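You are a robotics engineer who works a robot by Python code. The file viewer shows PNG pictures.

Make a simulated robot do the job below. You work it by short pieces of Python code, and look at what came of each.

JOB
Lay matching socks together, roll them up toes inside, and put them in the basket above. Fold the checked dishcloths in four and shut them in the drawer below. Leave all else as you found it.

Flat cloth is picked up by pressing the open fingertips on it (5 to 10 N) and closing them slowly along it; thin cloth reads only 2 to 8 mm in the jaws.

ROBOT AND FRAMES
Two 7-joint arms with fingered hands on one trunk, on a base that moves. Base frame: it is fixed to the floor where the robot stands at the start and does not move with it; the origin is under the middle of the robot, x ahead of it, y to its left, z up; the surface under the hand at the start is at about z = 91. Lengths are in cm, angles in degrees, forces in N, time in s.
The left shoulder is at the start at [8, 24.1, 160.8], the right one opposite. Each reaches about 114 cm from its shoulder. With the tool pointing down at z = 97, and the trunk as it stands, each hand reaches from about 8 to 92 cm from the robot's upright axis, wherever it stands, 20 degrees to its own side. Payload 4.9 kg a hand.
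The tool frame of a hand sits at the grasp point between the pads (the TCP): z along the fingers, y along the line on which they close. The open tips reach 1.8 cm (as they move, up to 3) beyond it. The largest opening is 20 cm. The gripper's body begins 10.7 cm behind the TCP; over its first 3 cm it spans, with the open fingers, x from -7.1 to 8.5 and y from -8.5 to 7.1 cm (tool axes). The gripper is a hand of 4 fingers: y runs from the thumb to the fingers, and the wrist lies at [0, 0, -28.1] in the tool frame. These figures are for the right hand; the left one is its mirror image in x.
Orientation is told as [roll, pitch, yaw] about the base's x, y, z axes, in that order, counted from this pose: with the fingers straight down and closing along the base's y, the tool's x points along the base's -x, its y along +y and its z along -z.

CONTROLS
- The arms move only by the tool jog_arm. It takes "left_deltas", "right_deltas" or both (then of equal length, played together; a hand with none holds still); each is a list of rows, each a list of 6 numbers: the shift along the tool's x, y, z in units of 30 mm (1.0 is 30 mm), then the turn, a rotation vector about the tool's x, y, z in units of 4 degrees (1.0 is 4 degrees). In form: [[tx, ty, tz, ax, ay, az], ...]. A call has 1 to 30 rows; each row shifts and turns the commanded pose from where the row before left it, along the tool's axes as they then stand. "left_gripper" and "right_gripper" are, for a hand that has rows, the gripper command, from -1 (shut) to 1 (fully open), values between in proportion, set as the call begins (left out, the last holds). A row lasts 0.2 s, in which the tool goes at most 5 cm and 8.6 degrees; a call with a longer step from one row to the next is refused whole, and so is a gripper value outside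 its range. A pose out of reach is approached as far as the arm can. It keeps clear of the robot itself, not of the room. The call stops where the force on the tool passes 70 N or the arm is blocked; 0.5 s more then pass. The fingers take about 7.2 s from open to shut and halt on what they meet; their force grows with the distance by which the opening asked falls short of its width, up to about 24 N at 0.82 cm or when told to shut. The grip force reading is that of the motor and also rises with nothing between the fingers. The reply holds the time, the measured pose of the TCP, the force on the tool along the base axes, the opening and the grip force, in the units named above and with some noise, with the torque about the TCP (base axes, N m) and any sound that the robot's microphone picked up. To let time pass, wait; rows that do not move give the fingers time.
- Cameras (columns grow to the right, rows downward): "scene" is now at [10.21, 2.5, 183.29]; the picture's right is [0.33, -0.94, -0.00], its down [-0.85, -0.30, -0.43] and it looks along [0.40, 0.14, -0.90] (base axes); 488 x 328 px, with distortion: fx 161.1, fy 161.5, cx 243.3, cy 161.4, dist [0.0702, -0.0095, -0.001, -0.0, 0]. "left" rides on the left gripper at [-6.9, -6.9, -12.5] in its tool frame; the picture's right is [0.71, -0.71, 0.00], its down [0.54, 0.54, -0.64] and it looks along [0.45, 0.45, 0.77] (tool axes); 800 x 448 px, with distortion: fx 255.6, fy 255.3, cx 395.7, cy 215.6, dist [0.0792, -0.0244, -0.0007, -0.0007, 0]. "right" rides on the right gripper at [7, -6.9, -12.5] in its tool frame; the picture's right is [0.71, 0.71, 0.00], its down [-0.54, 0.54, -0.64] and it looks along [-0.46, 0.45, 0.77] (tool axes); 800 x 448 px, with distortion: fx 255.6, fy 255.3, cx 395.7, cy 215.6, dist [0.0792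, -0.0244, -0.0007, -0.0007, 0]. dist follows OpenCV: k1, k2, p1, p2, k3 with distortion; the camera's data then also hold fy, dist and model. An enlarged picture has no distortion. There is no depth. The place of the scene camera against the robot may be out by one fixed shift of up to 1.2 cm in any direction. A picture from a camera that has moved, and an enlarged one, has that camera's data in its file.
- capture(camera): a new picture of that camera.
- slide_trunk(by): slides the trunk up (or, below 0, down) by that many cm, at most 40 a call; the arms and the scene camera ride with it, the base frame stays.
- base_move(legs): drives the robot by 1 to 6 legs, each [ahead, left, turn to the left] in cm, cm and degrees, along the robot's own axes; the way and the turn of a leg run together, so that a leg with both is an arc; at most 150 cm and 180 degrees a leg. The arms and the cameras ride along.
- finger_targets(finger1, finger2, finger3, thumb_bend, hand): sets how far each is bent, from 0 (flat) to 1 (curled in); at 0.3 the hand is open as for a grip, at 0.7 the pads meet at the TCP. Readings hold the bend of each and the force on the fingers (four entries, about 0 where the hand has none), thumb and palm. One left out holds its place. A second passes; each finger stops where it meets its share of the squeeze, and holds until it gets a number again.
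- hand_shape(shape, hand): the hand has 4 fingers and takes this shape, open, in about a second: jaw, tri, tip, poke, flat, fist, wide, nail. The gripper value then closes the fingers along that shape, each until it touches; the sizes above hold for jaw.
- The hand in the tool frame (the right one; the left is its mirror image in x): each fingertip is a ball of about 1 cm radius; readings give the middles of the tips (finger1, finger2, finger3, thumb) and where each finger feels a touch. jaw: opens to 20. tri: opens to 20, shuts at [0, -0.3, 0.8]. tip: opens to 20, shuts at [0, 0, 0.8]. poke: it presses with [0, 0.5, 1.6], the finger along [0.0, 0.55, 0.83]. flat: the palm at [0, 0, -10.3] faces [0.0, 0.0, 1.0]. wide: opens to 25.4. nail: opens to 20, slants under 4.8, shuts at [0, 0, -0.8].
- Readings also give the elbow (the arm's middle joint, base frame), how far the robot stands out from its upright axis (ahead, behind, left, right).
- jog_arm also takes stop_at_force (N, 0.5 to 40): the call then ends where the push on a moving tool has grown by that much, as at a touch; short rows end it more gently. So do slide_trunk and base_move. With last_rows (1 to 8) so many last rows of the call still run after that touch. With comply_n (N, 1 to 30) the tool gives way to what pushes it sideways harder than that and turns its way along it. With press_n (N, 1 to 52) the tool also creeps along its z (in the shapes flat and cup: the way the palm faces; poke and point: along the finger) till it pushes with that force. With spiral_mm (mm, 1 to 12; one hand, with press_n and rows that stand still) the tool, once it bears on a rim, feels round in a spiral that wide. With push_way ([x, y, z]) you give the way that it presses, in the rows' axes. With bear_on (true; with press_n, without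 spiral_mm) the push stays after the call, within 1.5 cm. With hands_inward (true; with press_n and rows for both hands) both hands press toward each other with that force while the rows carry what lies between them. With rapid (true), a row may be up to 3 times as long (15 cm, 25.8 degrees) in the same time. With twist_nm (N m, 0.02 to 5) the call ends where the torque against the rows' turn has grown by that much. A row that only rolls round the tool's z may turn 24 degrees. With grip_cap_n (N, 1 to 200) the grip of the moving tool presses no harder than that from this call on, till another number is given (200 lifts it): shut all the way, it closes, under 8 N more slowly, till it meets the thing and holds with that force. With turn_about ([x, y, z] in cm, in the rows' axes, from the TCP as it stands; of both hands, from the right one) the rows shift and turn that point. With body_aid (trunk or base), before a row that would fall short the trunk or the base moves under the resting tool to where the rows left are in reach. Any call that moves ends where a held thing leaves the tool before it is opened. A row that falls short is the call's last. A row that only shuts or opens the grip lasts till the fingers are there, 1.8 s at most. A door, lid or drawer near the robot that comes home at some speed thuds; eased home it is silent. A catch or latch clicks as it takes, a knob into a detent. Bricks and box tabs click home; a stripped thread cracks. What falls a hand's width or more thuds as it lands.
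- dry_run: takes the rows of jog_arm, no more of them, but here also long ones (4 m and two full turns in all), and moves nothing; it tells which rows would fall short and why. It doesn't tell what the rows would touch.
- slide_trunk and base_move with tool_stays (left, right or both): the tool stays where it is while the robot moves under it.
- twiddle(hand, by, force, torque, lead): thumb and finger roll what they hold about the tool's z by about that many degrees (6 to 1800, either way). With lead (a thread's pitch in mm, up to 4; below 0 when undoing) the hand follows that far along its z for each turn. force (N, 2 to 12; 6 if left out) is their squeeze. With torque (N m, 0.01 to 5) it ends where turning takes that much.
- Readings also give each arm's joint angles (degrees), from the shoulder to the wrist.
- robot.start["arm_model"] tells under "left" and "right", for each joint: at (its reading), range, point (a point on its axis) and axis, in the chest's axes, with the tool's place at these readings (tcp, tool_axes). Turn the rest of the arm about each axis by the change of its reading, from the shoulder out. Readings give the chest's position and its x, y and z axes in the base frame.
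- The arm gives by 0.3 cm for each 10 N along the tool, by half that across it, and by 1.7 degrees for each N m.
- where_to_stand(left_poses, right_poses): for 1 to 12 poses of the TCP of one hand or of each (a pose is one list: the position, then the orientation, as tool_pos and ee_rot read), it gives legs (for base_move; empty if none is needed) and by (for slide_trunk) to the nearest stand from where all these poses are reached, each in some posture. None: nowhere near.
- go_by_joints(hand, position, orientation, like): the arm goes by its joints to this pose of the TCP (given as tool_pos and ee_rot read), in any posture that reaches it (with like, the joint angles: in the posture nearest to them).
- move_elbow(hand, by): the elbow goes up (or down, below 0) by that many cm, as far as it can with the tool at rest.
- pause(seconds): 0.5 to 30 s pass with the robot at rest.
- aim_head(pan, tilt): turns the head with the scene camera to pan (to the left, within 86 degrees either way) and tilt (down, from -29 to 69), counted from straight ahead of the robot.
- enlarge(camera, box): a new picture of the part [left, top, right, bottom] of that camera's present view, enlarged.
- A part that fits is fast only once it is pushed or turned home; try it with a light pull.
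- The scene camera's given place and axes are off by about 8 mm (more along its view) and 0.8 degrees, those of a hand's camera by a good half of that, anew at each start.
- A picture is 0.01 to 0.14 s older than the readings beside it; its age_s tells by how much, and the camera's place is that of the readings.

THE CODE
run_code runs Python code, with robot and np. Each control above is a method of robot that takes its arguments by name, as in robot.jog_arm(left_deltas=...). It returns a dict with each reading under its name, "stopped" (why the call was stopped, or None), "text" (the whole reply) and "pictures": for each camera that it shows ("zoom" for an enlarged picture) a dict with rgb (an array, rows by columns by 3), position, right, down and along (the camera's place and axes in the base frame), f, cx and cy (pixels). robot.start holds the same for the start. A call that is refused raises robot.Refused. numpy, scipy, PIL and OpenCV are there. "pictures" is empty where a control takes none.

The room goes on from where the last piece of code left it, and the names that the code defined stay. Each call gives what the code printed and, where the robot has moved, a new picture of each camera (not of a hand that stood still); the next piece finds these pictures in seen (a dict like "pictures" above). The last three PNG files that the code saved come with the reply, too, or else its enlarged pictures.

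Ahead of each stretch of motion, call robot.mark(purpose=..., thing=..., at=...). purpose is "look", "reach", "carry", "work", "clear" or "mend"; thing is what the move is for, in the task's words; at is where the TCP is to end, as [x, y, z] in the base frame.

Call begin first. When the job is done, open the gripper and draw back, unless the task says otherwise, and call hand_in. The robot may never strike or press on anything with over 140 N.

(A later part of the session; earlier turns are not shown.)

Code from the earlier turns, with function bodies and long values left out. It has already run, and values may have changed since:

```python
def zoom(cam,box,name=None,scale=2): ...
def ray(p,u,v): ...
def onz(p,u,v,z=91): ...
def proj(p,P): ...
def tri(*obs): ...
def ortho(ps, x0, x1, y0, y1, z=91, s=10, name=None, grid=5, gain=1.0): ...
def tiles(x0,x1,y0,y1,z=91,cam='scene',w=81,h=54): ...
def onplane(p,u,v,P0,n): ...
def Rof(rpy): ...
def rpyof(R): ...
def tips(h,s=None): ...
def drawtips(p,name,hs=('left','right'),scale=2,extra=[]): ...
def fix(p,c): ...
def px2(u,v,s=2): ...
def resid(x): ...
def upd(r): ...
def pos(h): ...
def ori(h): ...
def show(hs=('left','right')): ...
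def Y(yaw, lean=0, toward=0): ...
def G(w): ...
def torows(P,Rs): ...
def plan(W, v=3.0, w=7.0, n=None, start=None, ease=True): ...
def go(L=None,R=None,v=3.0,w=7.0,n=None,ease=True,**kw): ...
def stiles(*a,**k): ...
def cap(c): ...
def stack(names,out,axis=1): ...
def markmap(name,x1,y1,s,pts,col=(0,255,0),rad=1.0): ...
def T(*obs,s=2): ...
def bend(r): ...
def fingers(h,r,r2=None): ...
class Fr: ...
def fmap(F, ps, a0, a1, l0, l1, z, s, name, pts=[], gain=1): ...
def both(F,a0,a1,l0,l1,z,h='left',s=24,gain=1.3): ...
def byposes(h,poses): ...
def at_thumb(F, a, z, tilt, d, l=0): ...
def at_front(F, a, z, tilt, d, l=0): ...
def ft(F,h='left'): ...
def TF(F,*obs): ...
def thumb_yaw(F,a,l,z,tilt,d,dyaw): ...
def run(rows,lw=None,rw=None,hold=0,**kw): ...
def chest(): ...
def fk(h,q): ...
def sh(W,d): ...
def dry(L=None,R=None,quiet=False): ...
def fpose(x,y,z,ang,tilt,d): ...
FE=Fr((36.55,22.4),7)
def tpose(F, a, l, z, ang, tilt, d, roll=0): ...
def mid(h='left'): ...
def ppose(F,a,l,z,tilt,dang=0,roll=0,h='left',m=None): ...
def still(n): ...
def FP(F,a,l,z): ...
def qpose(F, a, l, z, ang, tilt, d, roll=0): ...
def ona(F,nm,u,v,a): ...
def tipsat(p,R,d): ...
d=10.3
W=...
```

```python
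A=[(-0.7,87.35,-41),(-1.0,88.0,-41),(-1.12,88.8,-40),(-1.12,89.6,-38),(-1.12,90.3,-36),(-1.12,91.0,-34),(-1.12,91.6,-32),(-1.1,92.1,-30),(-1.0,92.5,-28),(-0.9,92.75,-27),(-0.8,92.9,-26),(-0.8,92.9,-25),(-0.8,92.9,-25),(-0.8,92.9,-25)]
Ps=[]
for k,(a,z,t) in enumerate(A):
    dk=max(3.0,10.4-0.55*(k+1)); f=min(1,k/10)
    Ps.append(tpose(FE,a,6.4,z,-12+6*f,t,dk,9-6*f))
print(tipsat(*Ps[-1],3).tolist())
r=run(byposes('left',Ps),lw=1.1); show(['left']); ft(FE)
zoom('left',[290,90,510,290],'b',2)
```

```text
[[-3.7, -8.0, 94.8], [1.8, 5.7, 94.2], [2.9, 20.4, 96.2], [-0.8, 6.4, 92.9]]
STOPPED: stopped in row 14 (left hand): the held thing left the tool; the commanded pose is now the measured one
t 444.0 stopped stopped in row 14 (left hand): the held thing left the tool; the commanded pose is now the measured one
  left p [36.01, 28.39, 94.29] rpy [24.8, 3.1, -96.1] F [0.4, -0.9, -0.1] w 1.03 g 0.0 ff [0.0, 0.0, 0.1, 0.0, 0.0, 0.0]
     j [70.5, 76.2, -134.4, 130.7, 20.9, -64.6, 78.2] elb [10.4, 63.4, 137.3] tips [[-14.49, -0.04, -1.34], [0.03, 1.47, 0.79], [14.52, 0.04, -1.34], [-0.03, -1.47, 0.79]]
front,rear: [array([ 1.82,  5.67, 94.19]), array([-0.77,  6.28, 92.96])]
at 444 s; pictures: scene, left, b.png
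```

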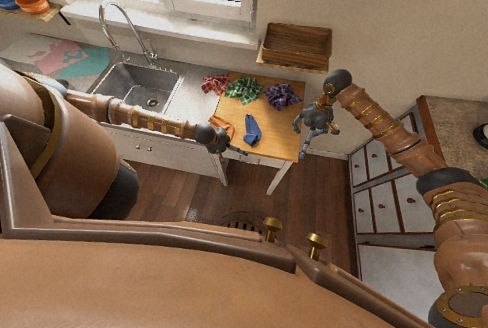

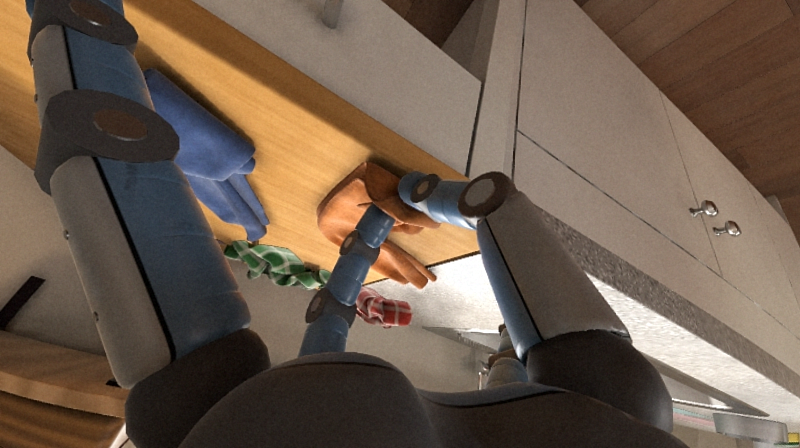

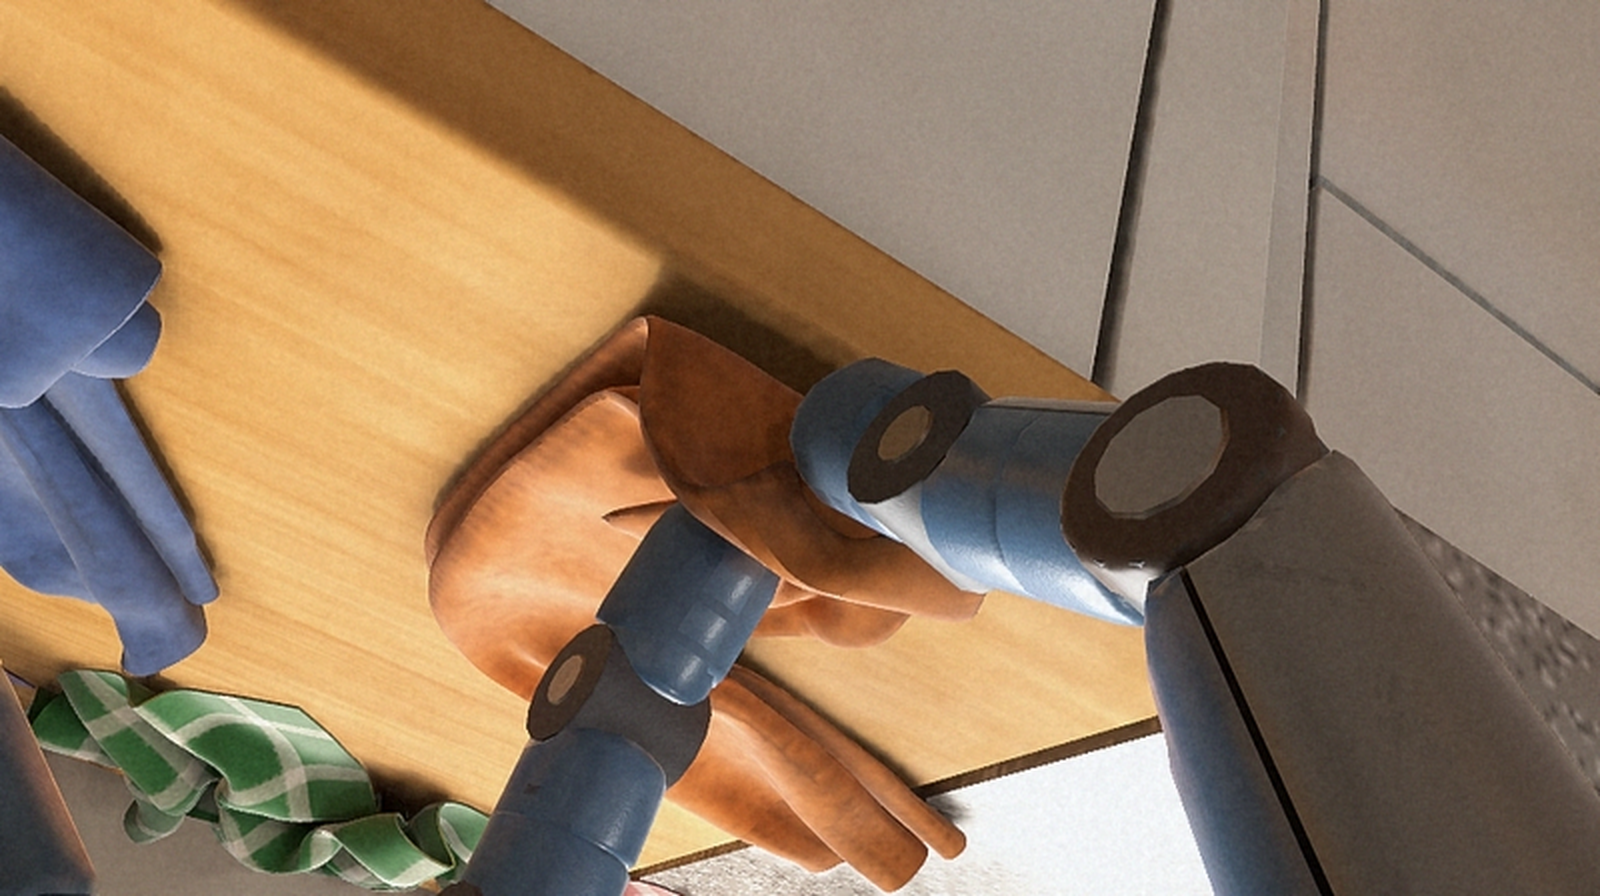

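```python
zoom('left',[345,140,455,240],'b',2)
zoom('scene',[195,114,240,152],'a',2)
for u,v in [(645,320),(660,470),(790,465),(780,580),(980,600)]: pass
```

```text
at 444 s; pictures: b.png, a.png
```

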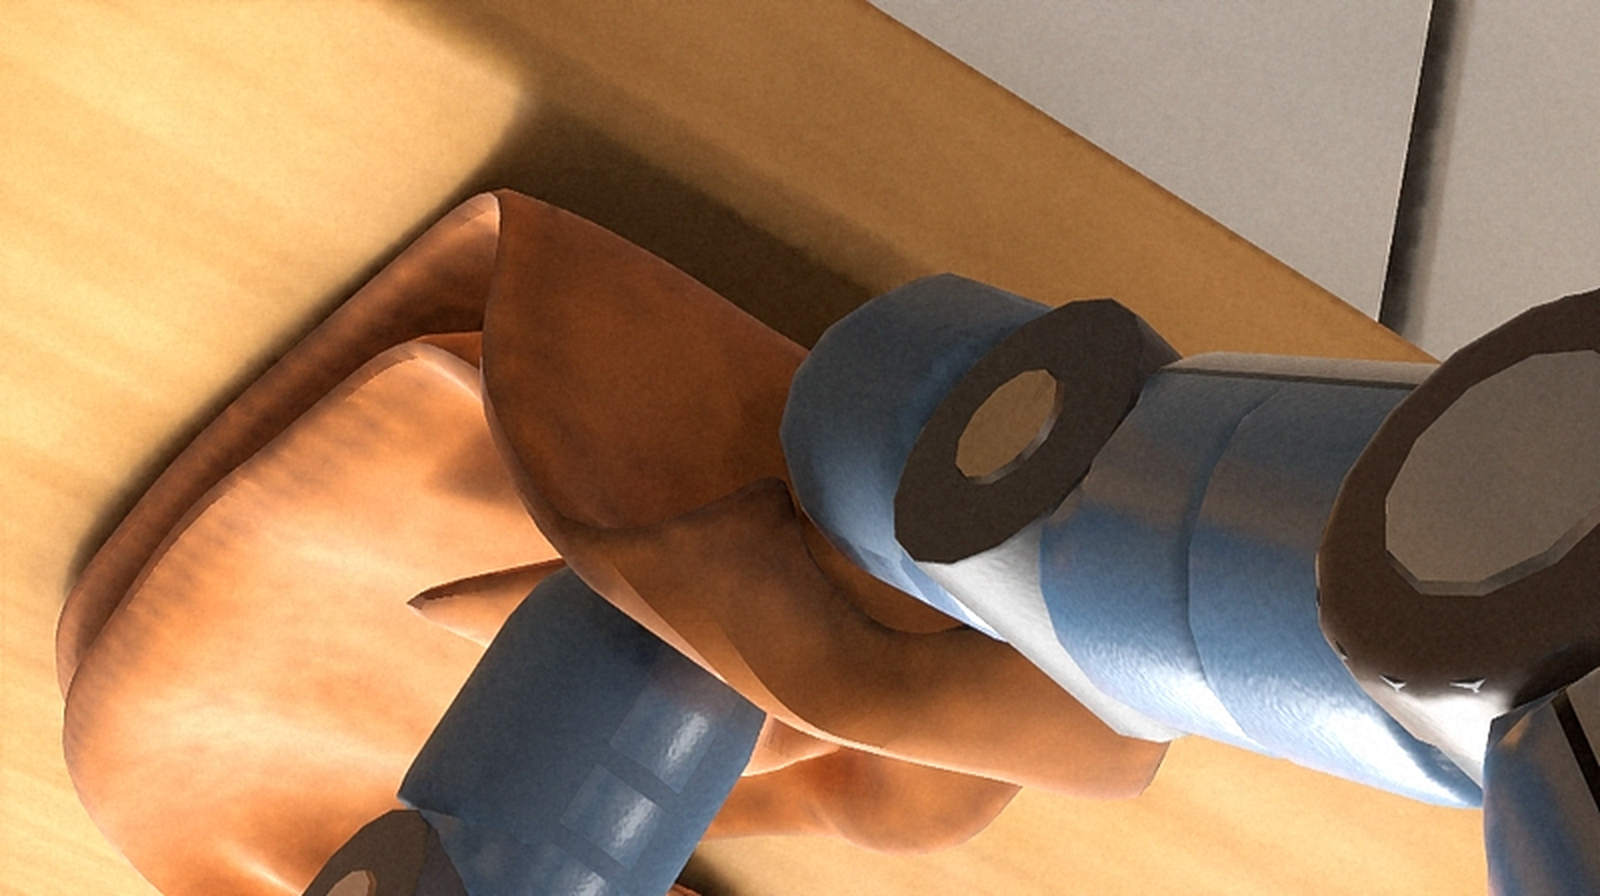

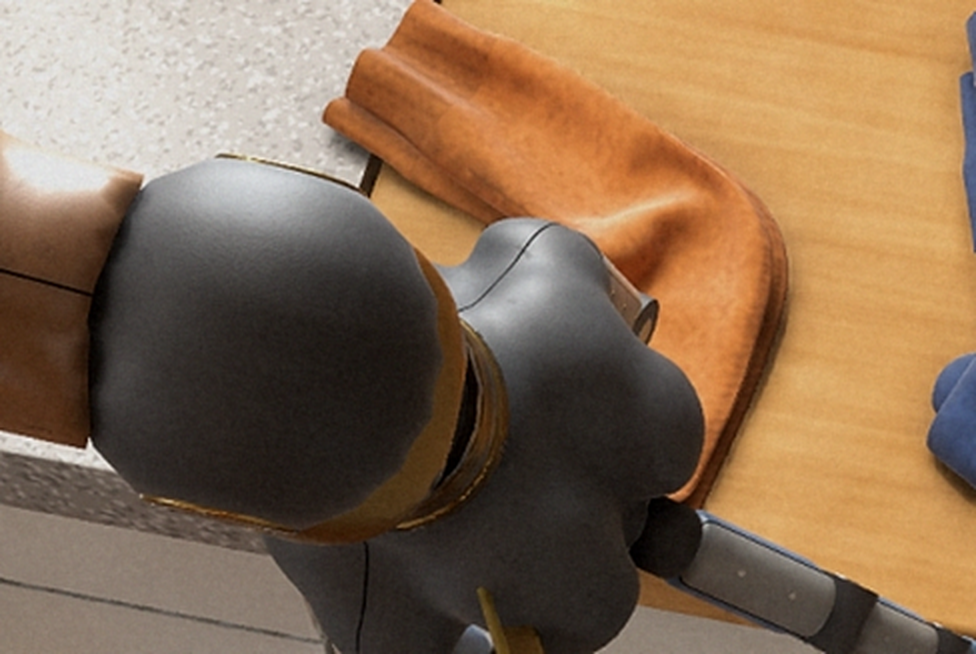

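```python
r=go(L=[tpose(FE,-0.5,6.4,93.75,-5,-12,2.95,2)],n=3,ease=False)
r=robot.finger_targets(hand='left',finger1=0,finger3=0,finger2=0.73,thumb_bend=0.73); upd(r); show(['left']); ft(FE)
zoom('left',[330,120,470,250],'b',2)
```

```text
t 446.4 stopped None
  left p [36.59, 28.53, 94.81] rpy [12.0, 2.1, -95.0] F [-1.9, -0.9, 0.2] w 13.47 g 0.1 ff [0.0, 0.1, 0.0, 0.0, 0.0, 0.0]
     j [64.0, 80.6, -128.2, 125.8, 44.3, -64.2, 72.4] elb [15.4, 62.0, 141.0] tips [[-14.8, 0.01, -1.53], [0.0, 1.33, 0.77], [15.03, 0.01, -1.63], [-0.04, -0.79, 0.67]]
front,rear: [array([ 2.22,  5.79, 94.33]), array([ 0.17,  6.2 , 93.99])]
at 447 s; pictures: scene, left, b.png
```

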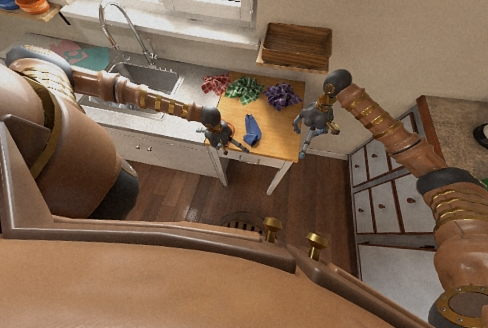

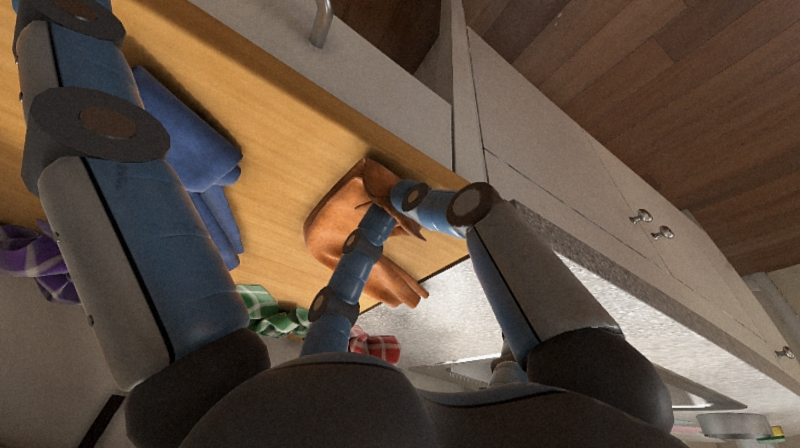

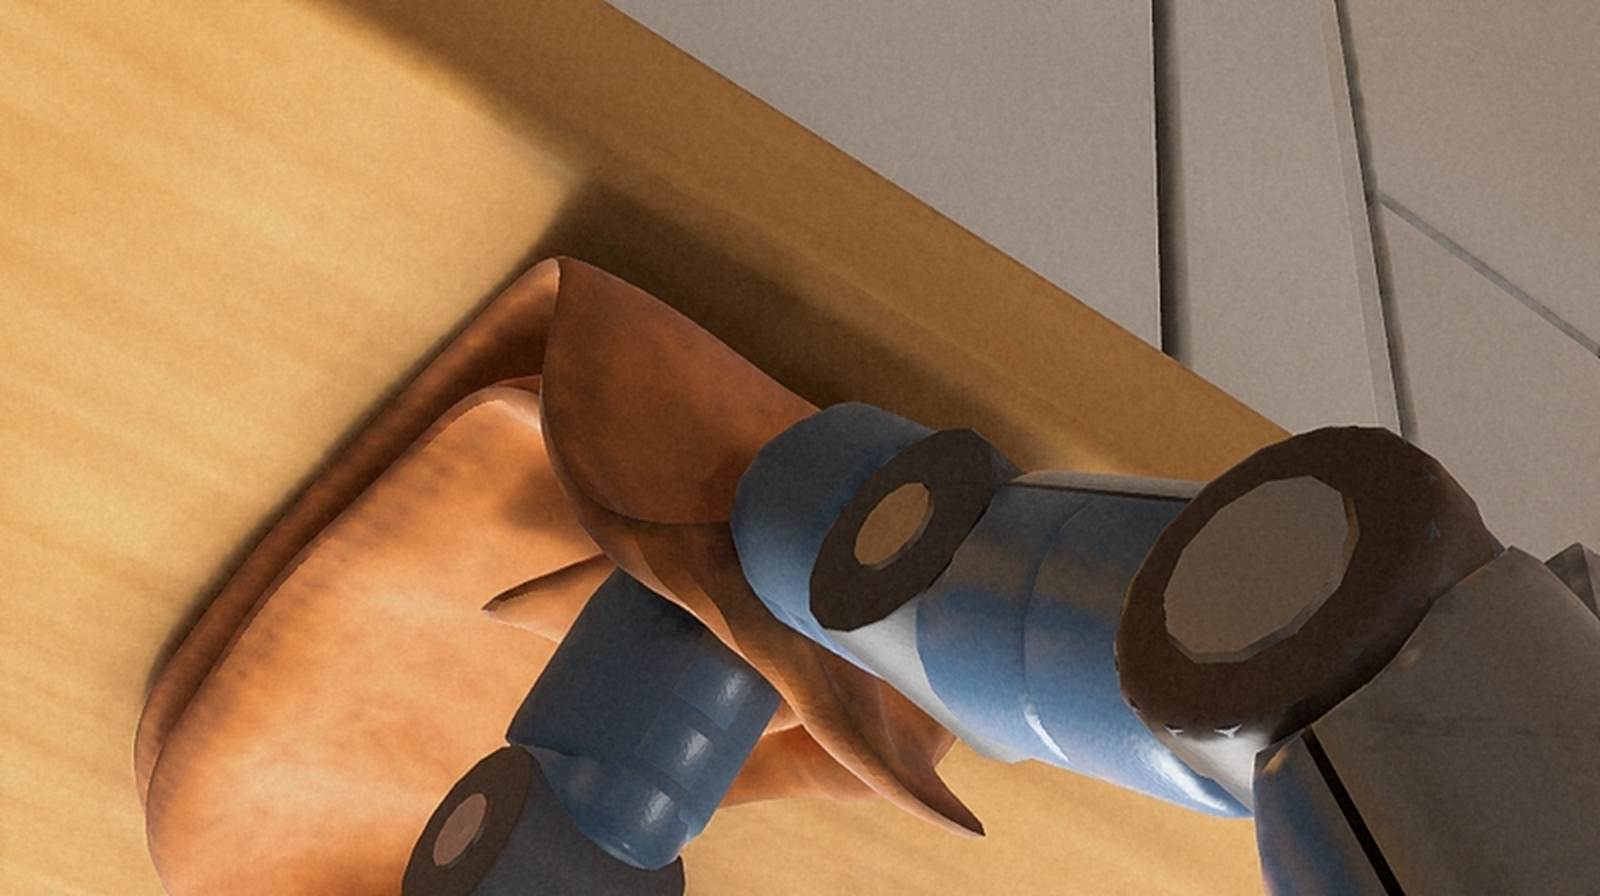

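```python
W=[ppose(FE,2.6,6.1,95.0,8,-9,1),ppose(FE,4.6,6.2,95.0,29,-6,0),ppose(FE,6.4,6.2,94.4,46,-4,0)]
robot.mark(purpose='work',thing='orange socks: first turn of the toes',at=[float(x) for x in W[-1][0]])
if dry(L=W):
    r=go(L=W,v=1.0,w=6.5); show(['left']); ft(FE); print([FE.of(t).round(1) for t in tips('left')])
zoom('left',[290,90,510,290],'b',2)
zoom('scene',[195,114,240,152],'a',2)
```

```text
every row is in reach
t 449.2 stopped None
  left p [42.42, 29.27, 95.19] rpy [-46.1, 0.0, -86.8] F [-1.7, -0.4, 1.5] w 13.47 g 0.1 ff [0.1, 0.0, 0.0, 0.1, 0.1, 0.0]
     j [35.4, 74.1, -117.5, 62.9, 112.1, -97.8, 30.0] elb [30.1, 45.7, 136.7] tips [[-14.8, 0.01, -1.53], [-0.04, 1.18, 0.82], [15.03, 0.01, -1.63], [-0.04, -0.79, 0.67]]
front,rear: [array([ 6.89,  6.05, 93.77]), array([ 5.63,  6.13, 95.29])]
[array([ 6.8, -8.7, 96.2]), array([ 6.9,  6. , 93.8]), array([ 8.8, 21. , 96.3]), array([ 5.6,  6.1, 95.3])]
at 449 s; pictures: scene, left, b.png, a.png
```

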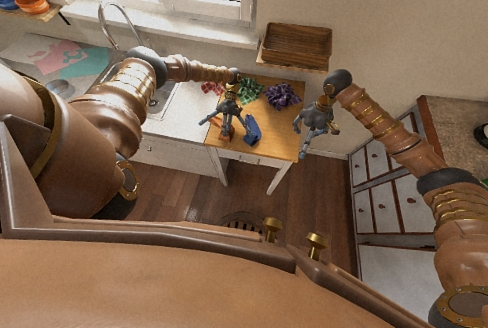

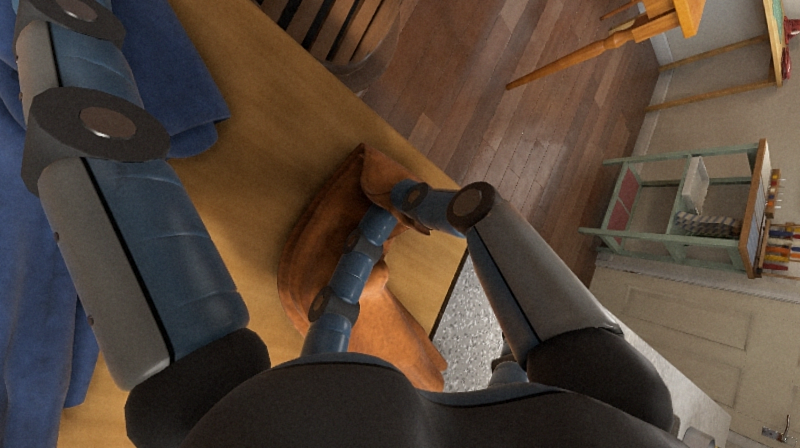

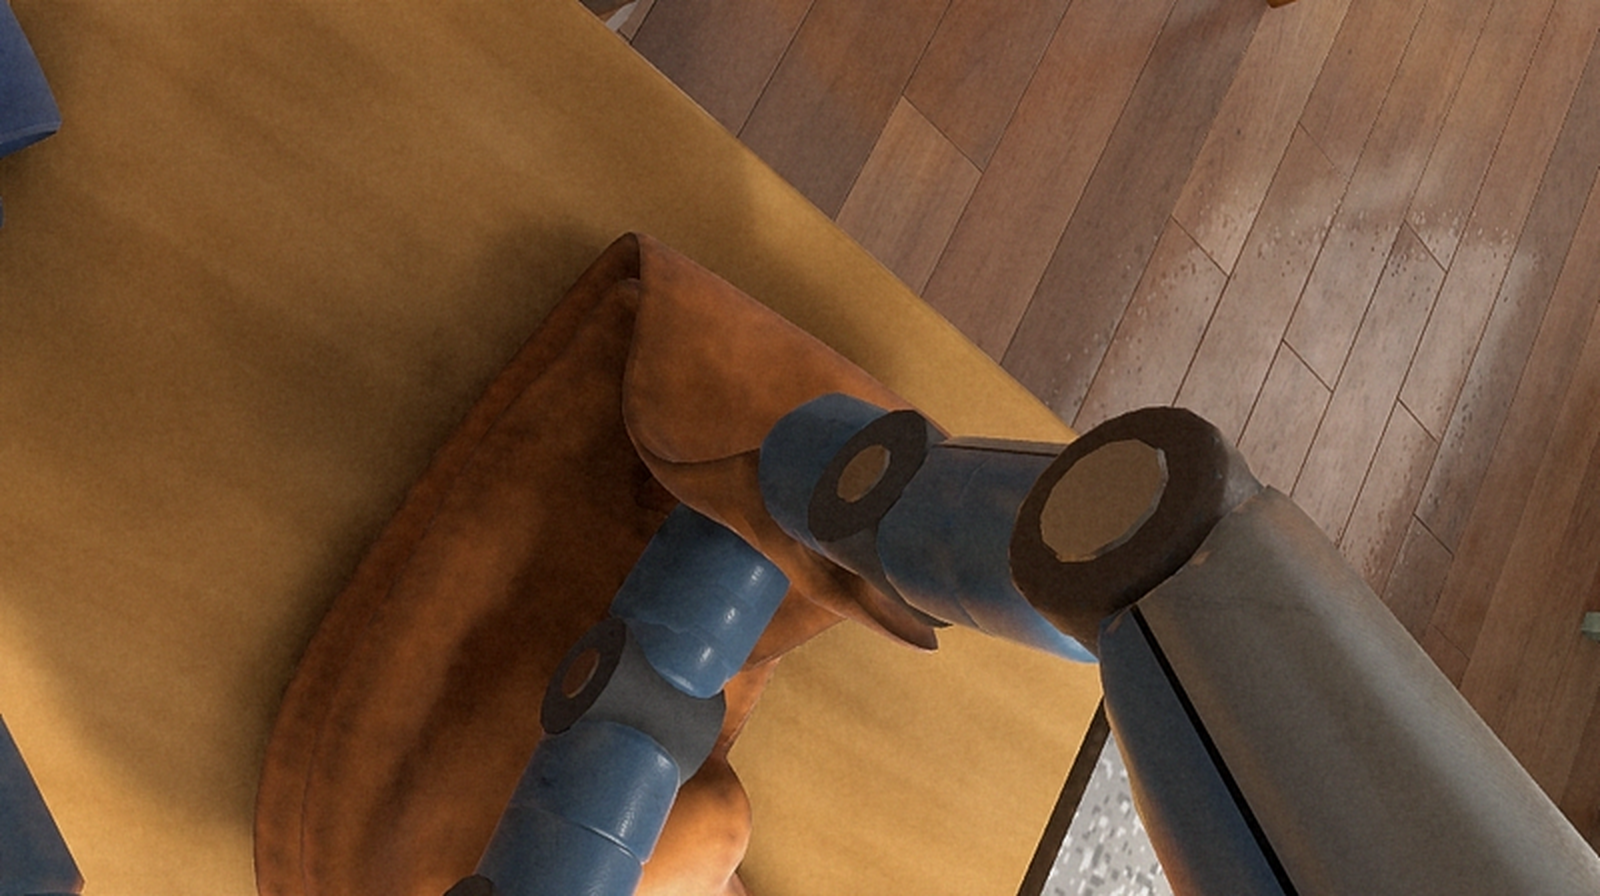

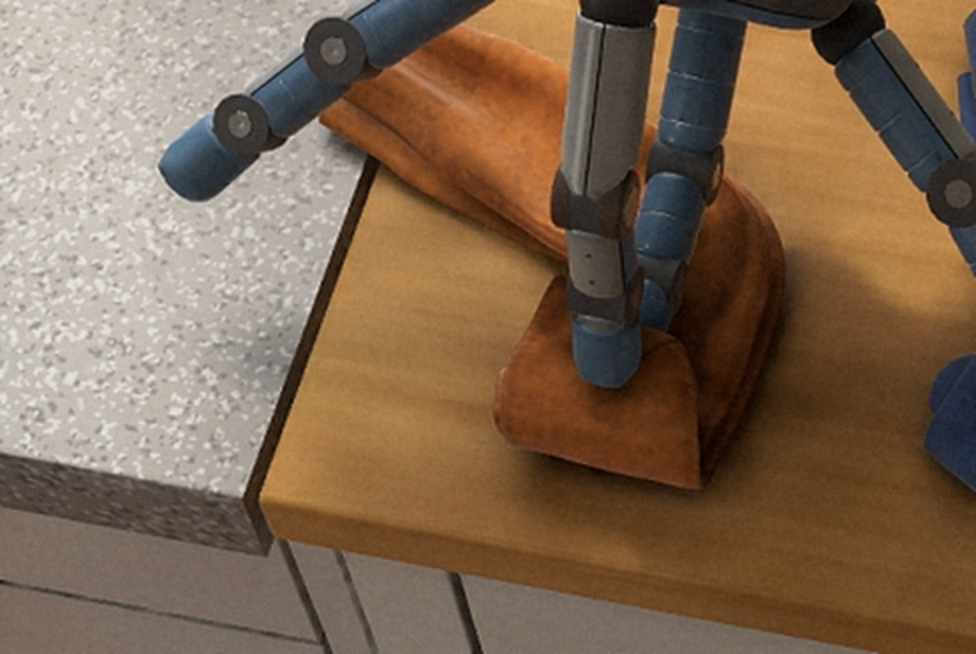

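```python
S=[(6.1,94.9,41,2.1),(6.45,94.4,33,2.3),(6.65,93.9,23,2.8),(6.7,93.4,13,3.3),(6.7,93.0,5,3.8),(6.7,92.8,-3,4.3),(6.7,92.75,-10,4.8),(6.7,92.75,-16,5.0)]
Ps=[tpose(FE,a,6.1,z,3-k*1.0,t,dk,0) for k,(a,z,t,dk) in enumerate(S)]
for P,s in zip(Ps,S): print(tipsat(*P,s[3])[1])
def safe(h,Ps):
    rows=byposes(h,Ps); a=np.array(rows[h]); print('max step',np.linalg.norm(a[:,:3],axis=1).max()*3,np.linalg.norm(a[:,3:],axis=1).max()*4); return rows
rows=safe('left',Ps)
```

```text
[ 7.7  6.  93.5]
[ 8.4  5.9 93.1]
[ 9.2  5.8 92.8]
[ 9.9  5.7 92.7]
[10.4  5.6 92.7]
[10.9  5.4 93. ]
[11.4  5.3 93.6]
[11.4  5.2 94.1]
max step 0.8444954308950521 10.049749261495172
at 449 s; pictures: none, as the robot has not moved
```

```python
S=[(6.1,94.9,40,2.1),(6.45,94.5,32,2.3),(6.65,94.1,24,2.8),(6.7,93.7,16,3.3),(6.7,93.25,8,3.8),(6.7,92.9,0,4.3),(6.7,92.75,-8,4.8),(6.7,92.75,-15,5.0)]
Ps=[tpose(FE,a,6.1,z,3-k*1.0,t,dk,0) for k,(a,z,t,dk) in enumerate(S)]
robot.mark(purpose='work',thing='orange socks: press the toes down',at=[float(x) for x in Ps[-1][0]])
r=run(safe('left',Ps),lw=3.1); show(['left']); ft(FE)
zoom('left',[290,90,510,290],'b',2)
zoom('scene',[195,114,240,152],'a',2)
both(FE,-4,22,-4,22,92.0,'left',32)
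```

```text
max step 0.8356957775706984 8.062156959362264
t 451.3 stopped None
  left p [44.62, 29.19, 94.29] rpy [15.2, -0.3, -94.4] F [-2.8, -1.8, 3.8] w 3.06 g 0.1 ff [0.0, 0.0, 0.0, 0.1, 0.0, 0.0]
     j [60.3, 81.9, -125.7, 116.0, 48.8, -55.9, 68.4] elb [18.1, 60.6, 142.1] tips [[-14.65, -0.01, -1.24], [-0.02, 2.46, 0.82], [14.58, 0.02, -1.23], [0.02, -2.45, 0.75]]
front,rear: [array([11.37,  5.22, 94.14]), array([ 6.71,  6.2 , 92.92])]
at 451 s; pictures: scene, left, b.png, a.png, o.png
```

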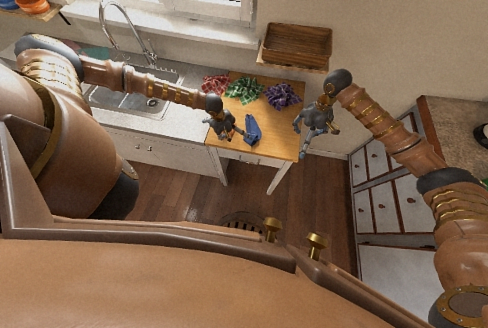

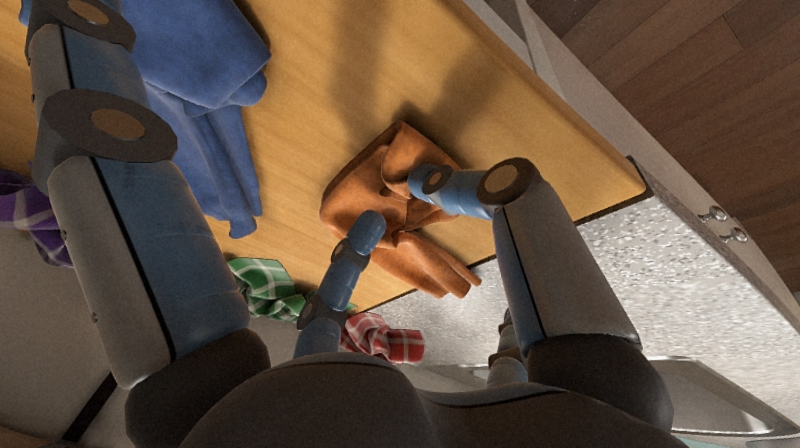

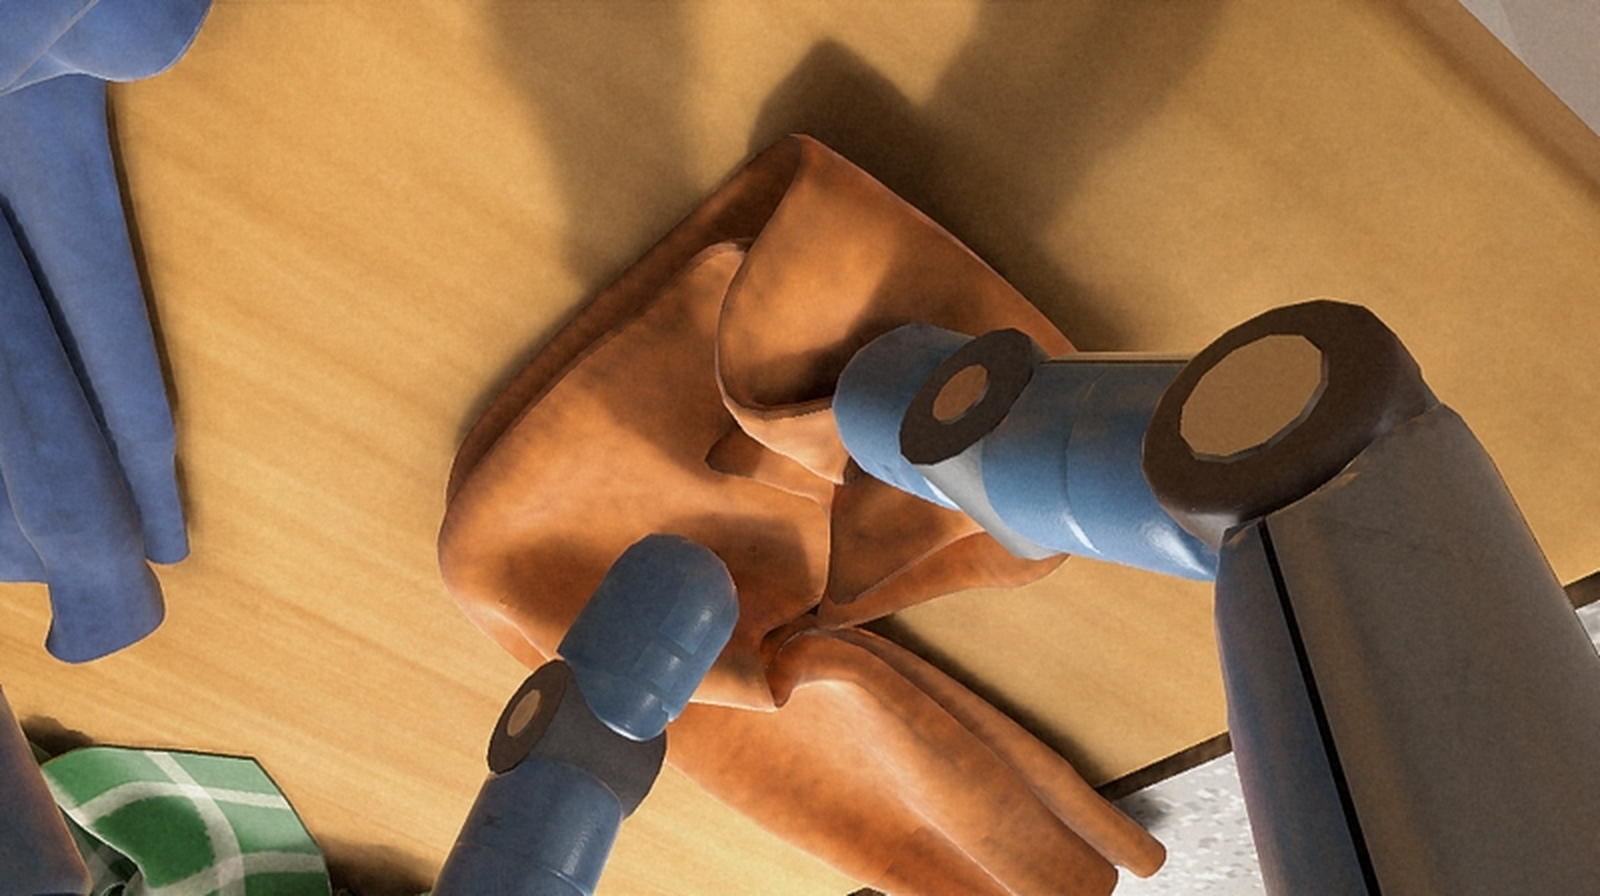

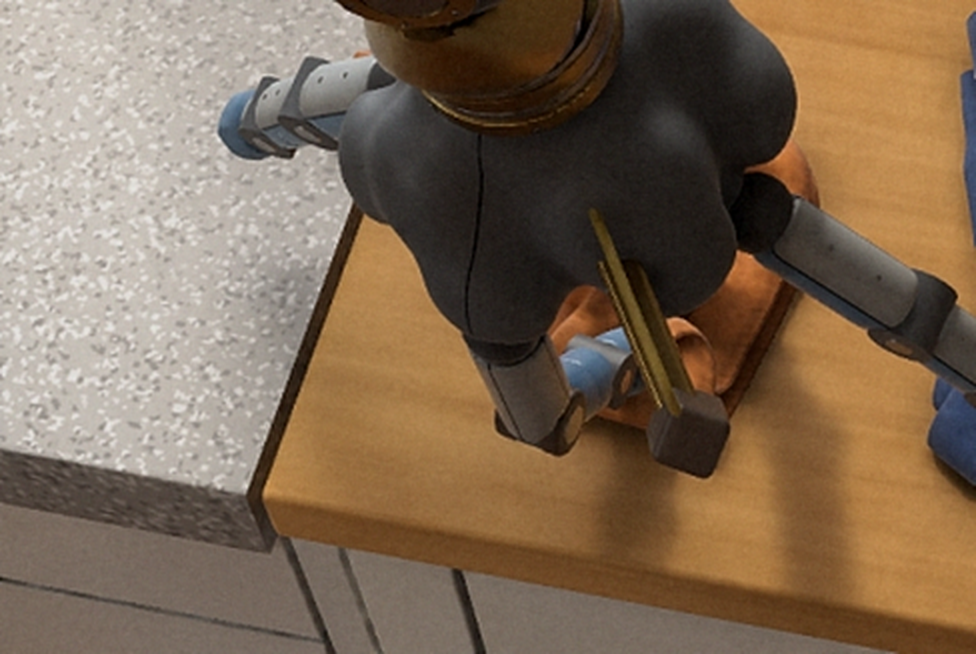

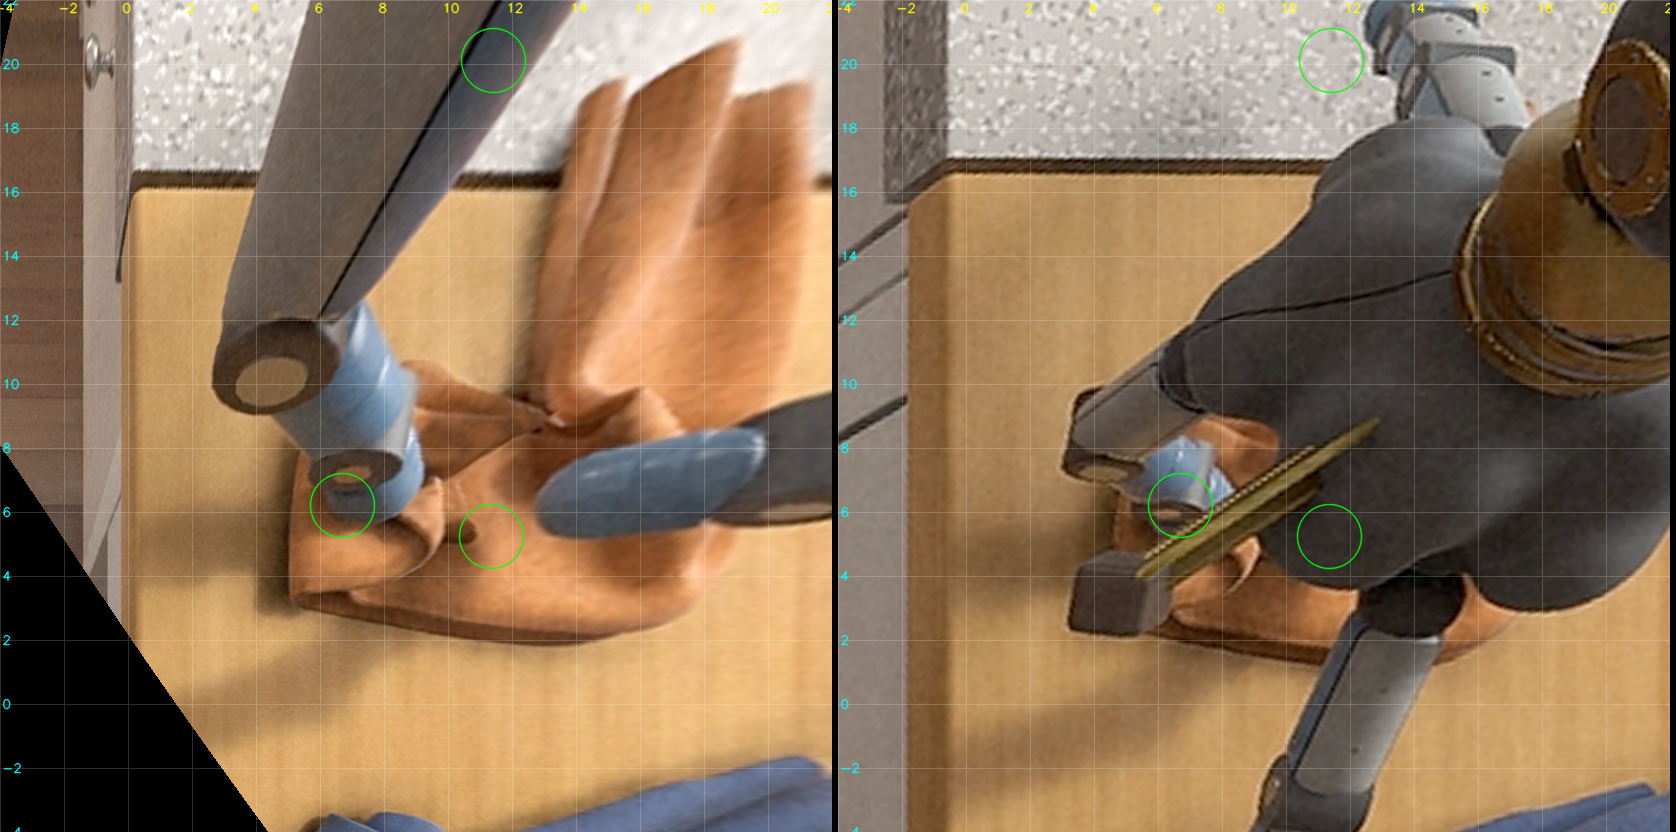

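```python
d=5.0
robot.mark(purpose='reach',thing='orange socks: pin the toe flaps',at=[float(x) for x in qpose(FE,8.3,6.0,92.8,-3,6,d,2)[0]])
W=[tpose(FE,6.8,6.2,94.6,-4,-14,d,0),qpose(FE,10.0,5.8,96.4,-4,-6,d,1),qpose(FE,8.0,6.0,96.0,-3,4,d,2)]
r=go(L=W,v=1.3); show(['left']); ft(FE)
zoom('left',[290,90,510,290],'b',2)
zoom('scene',[195,114,240,152],'a',2)
both(FE,-4,22,-4,22,92.0,'left',32)
```

```text
t 452.9 stopped None
  left p [41.4, 29.4, 96.89] rpy [-3.8, 2.2, -92.6] F [-0.2, -1.3, 0.8] w 3.27 g 0.1 ff [0.0, 0.0, 0.0, 0.1, 0.0, 0.0]
     j [53.5, 86.9, -122.6, 110.8, 76.1, -64.8, 58.9] elb [22.6, 57.79, 146.2] tips [[-14.65, -0.01, -1.24], [-0.02, 2.46, 0.82], [14.58, 0.02, -1.23], [0.03, -2.52, 0.82]]
front,rear: [array([ 8.04,  5.97, 95.91]), array([ 3.14,  6.84, 96.24])]
at 453 s; pictures: scene, left, b.png, a.png, o.png
```

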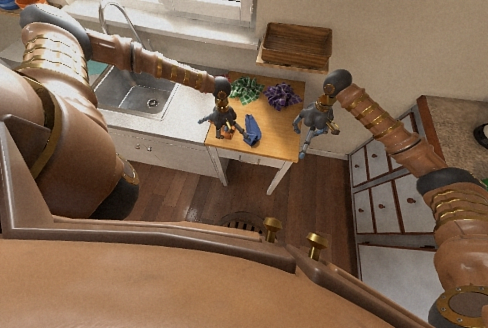

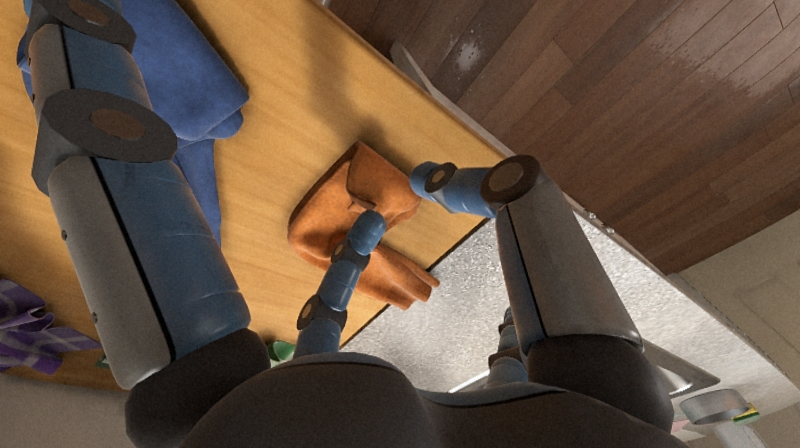

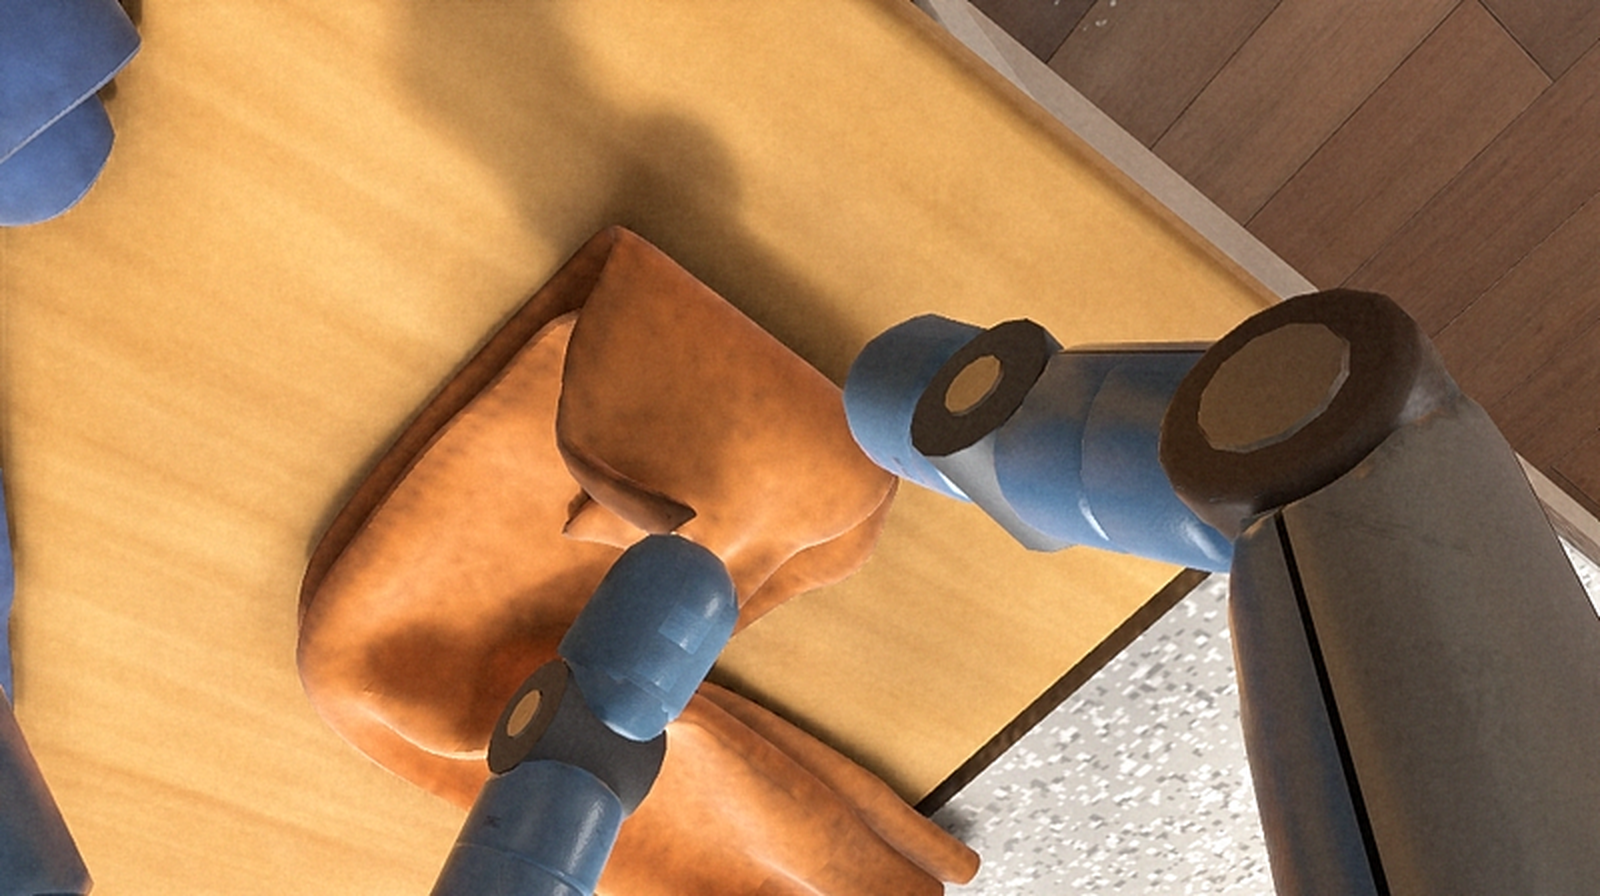

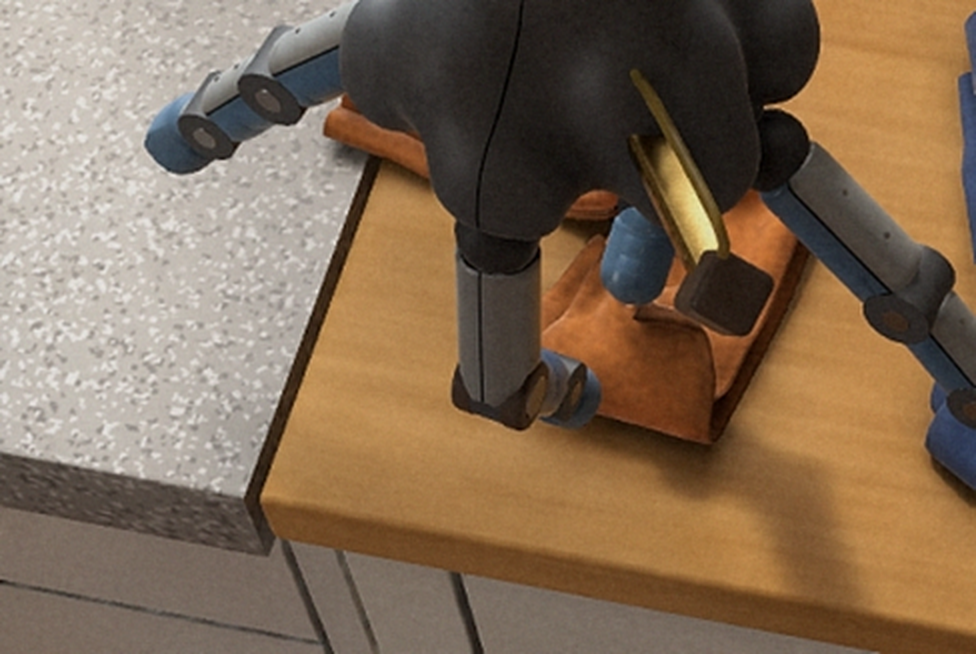

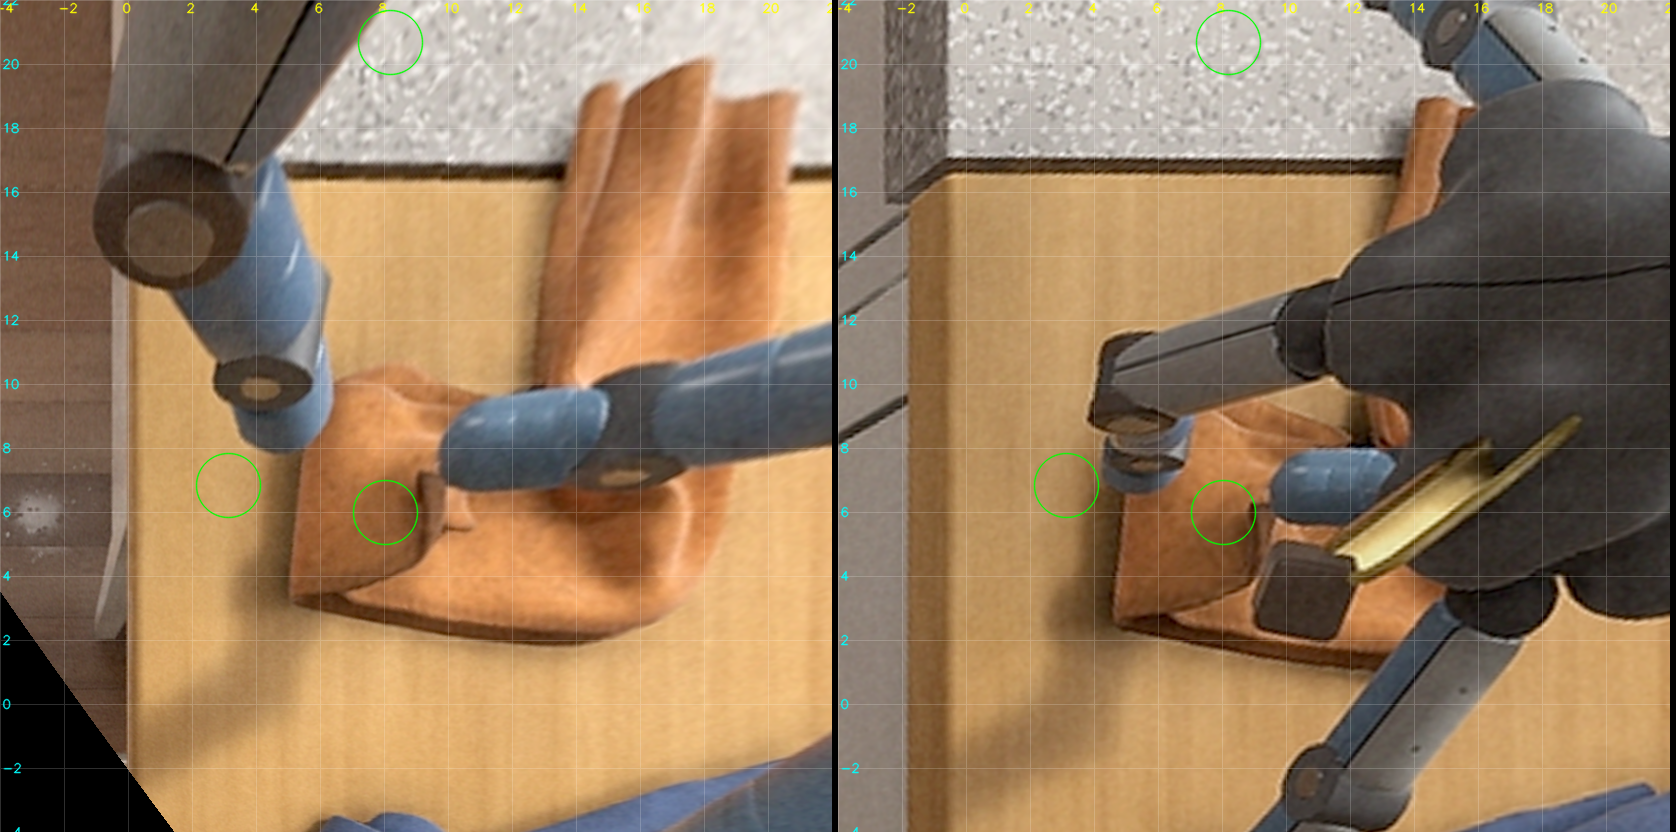

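```python
d=5.0
W=[qpose(FE,7.5,6.3,94.2,-3,6,d,2),qpose(FE,8.4,6.3,92.62,-3,7,d,2)]
r=go(L=W,v=0.9); show(['left']); ft(FE)
zoom('left',[290,90,510,290],'b',2)
zoom('scene',[195,114,240,152],'a',2)
```

```text
t 454.4 stopped None
  left p [41.66, 29.76, 93.77] rpy [-7.1, 2.2, -93.0] F [-2.2, -1.1, 5.7] w 3.25 g 0.0 ff [0.0, 0.0, 0.0, 0.1, 0.0, 0.0]
     j [51.4, 84.3, -124.2, 105.0, 78.8, -64.7, 54.6] elb [23.6, 56.6, 144.1] tips [[-14.65, -0.01, -1.24], [0.04, 1.92, 0.54], [14.58, 0.02, -1.23], [0.03, -2.52, 0.82]]
front,rear: [array([ 7.79,  6.43, 93.  ]), array([ 3.41,  7.18, 93.27])]
at 454 s; pictures: scene, left, b.png, a.png
```

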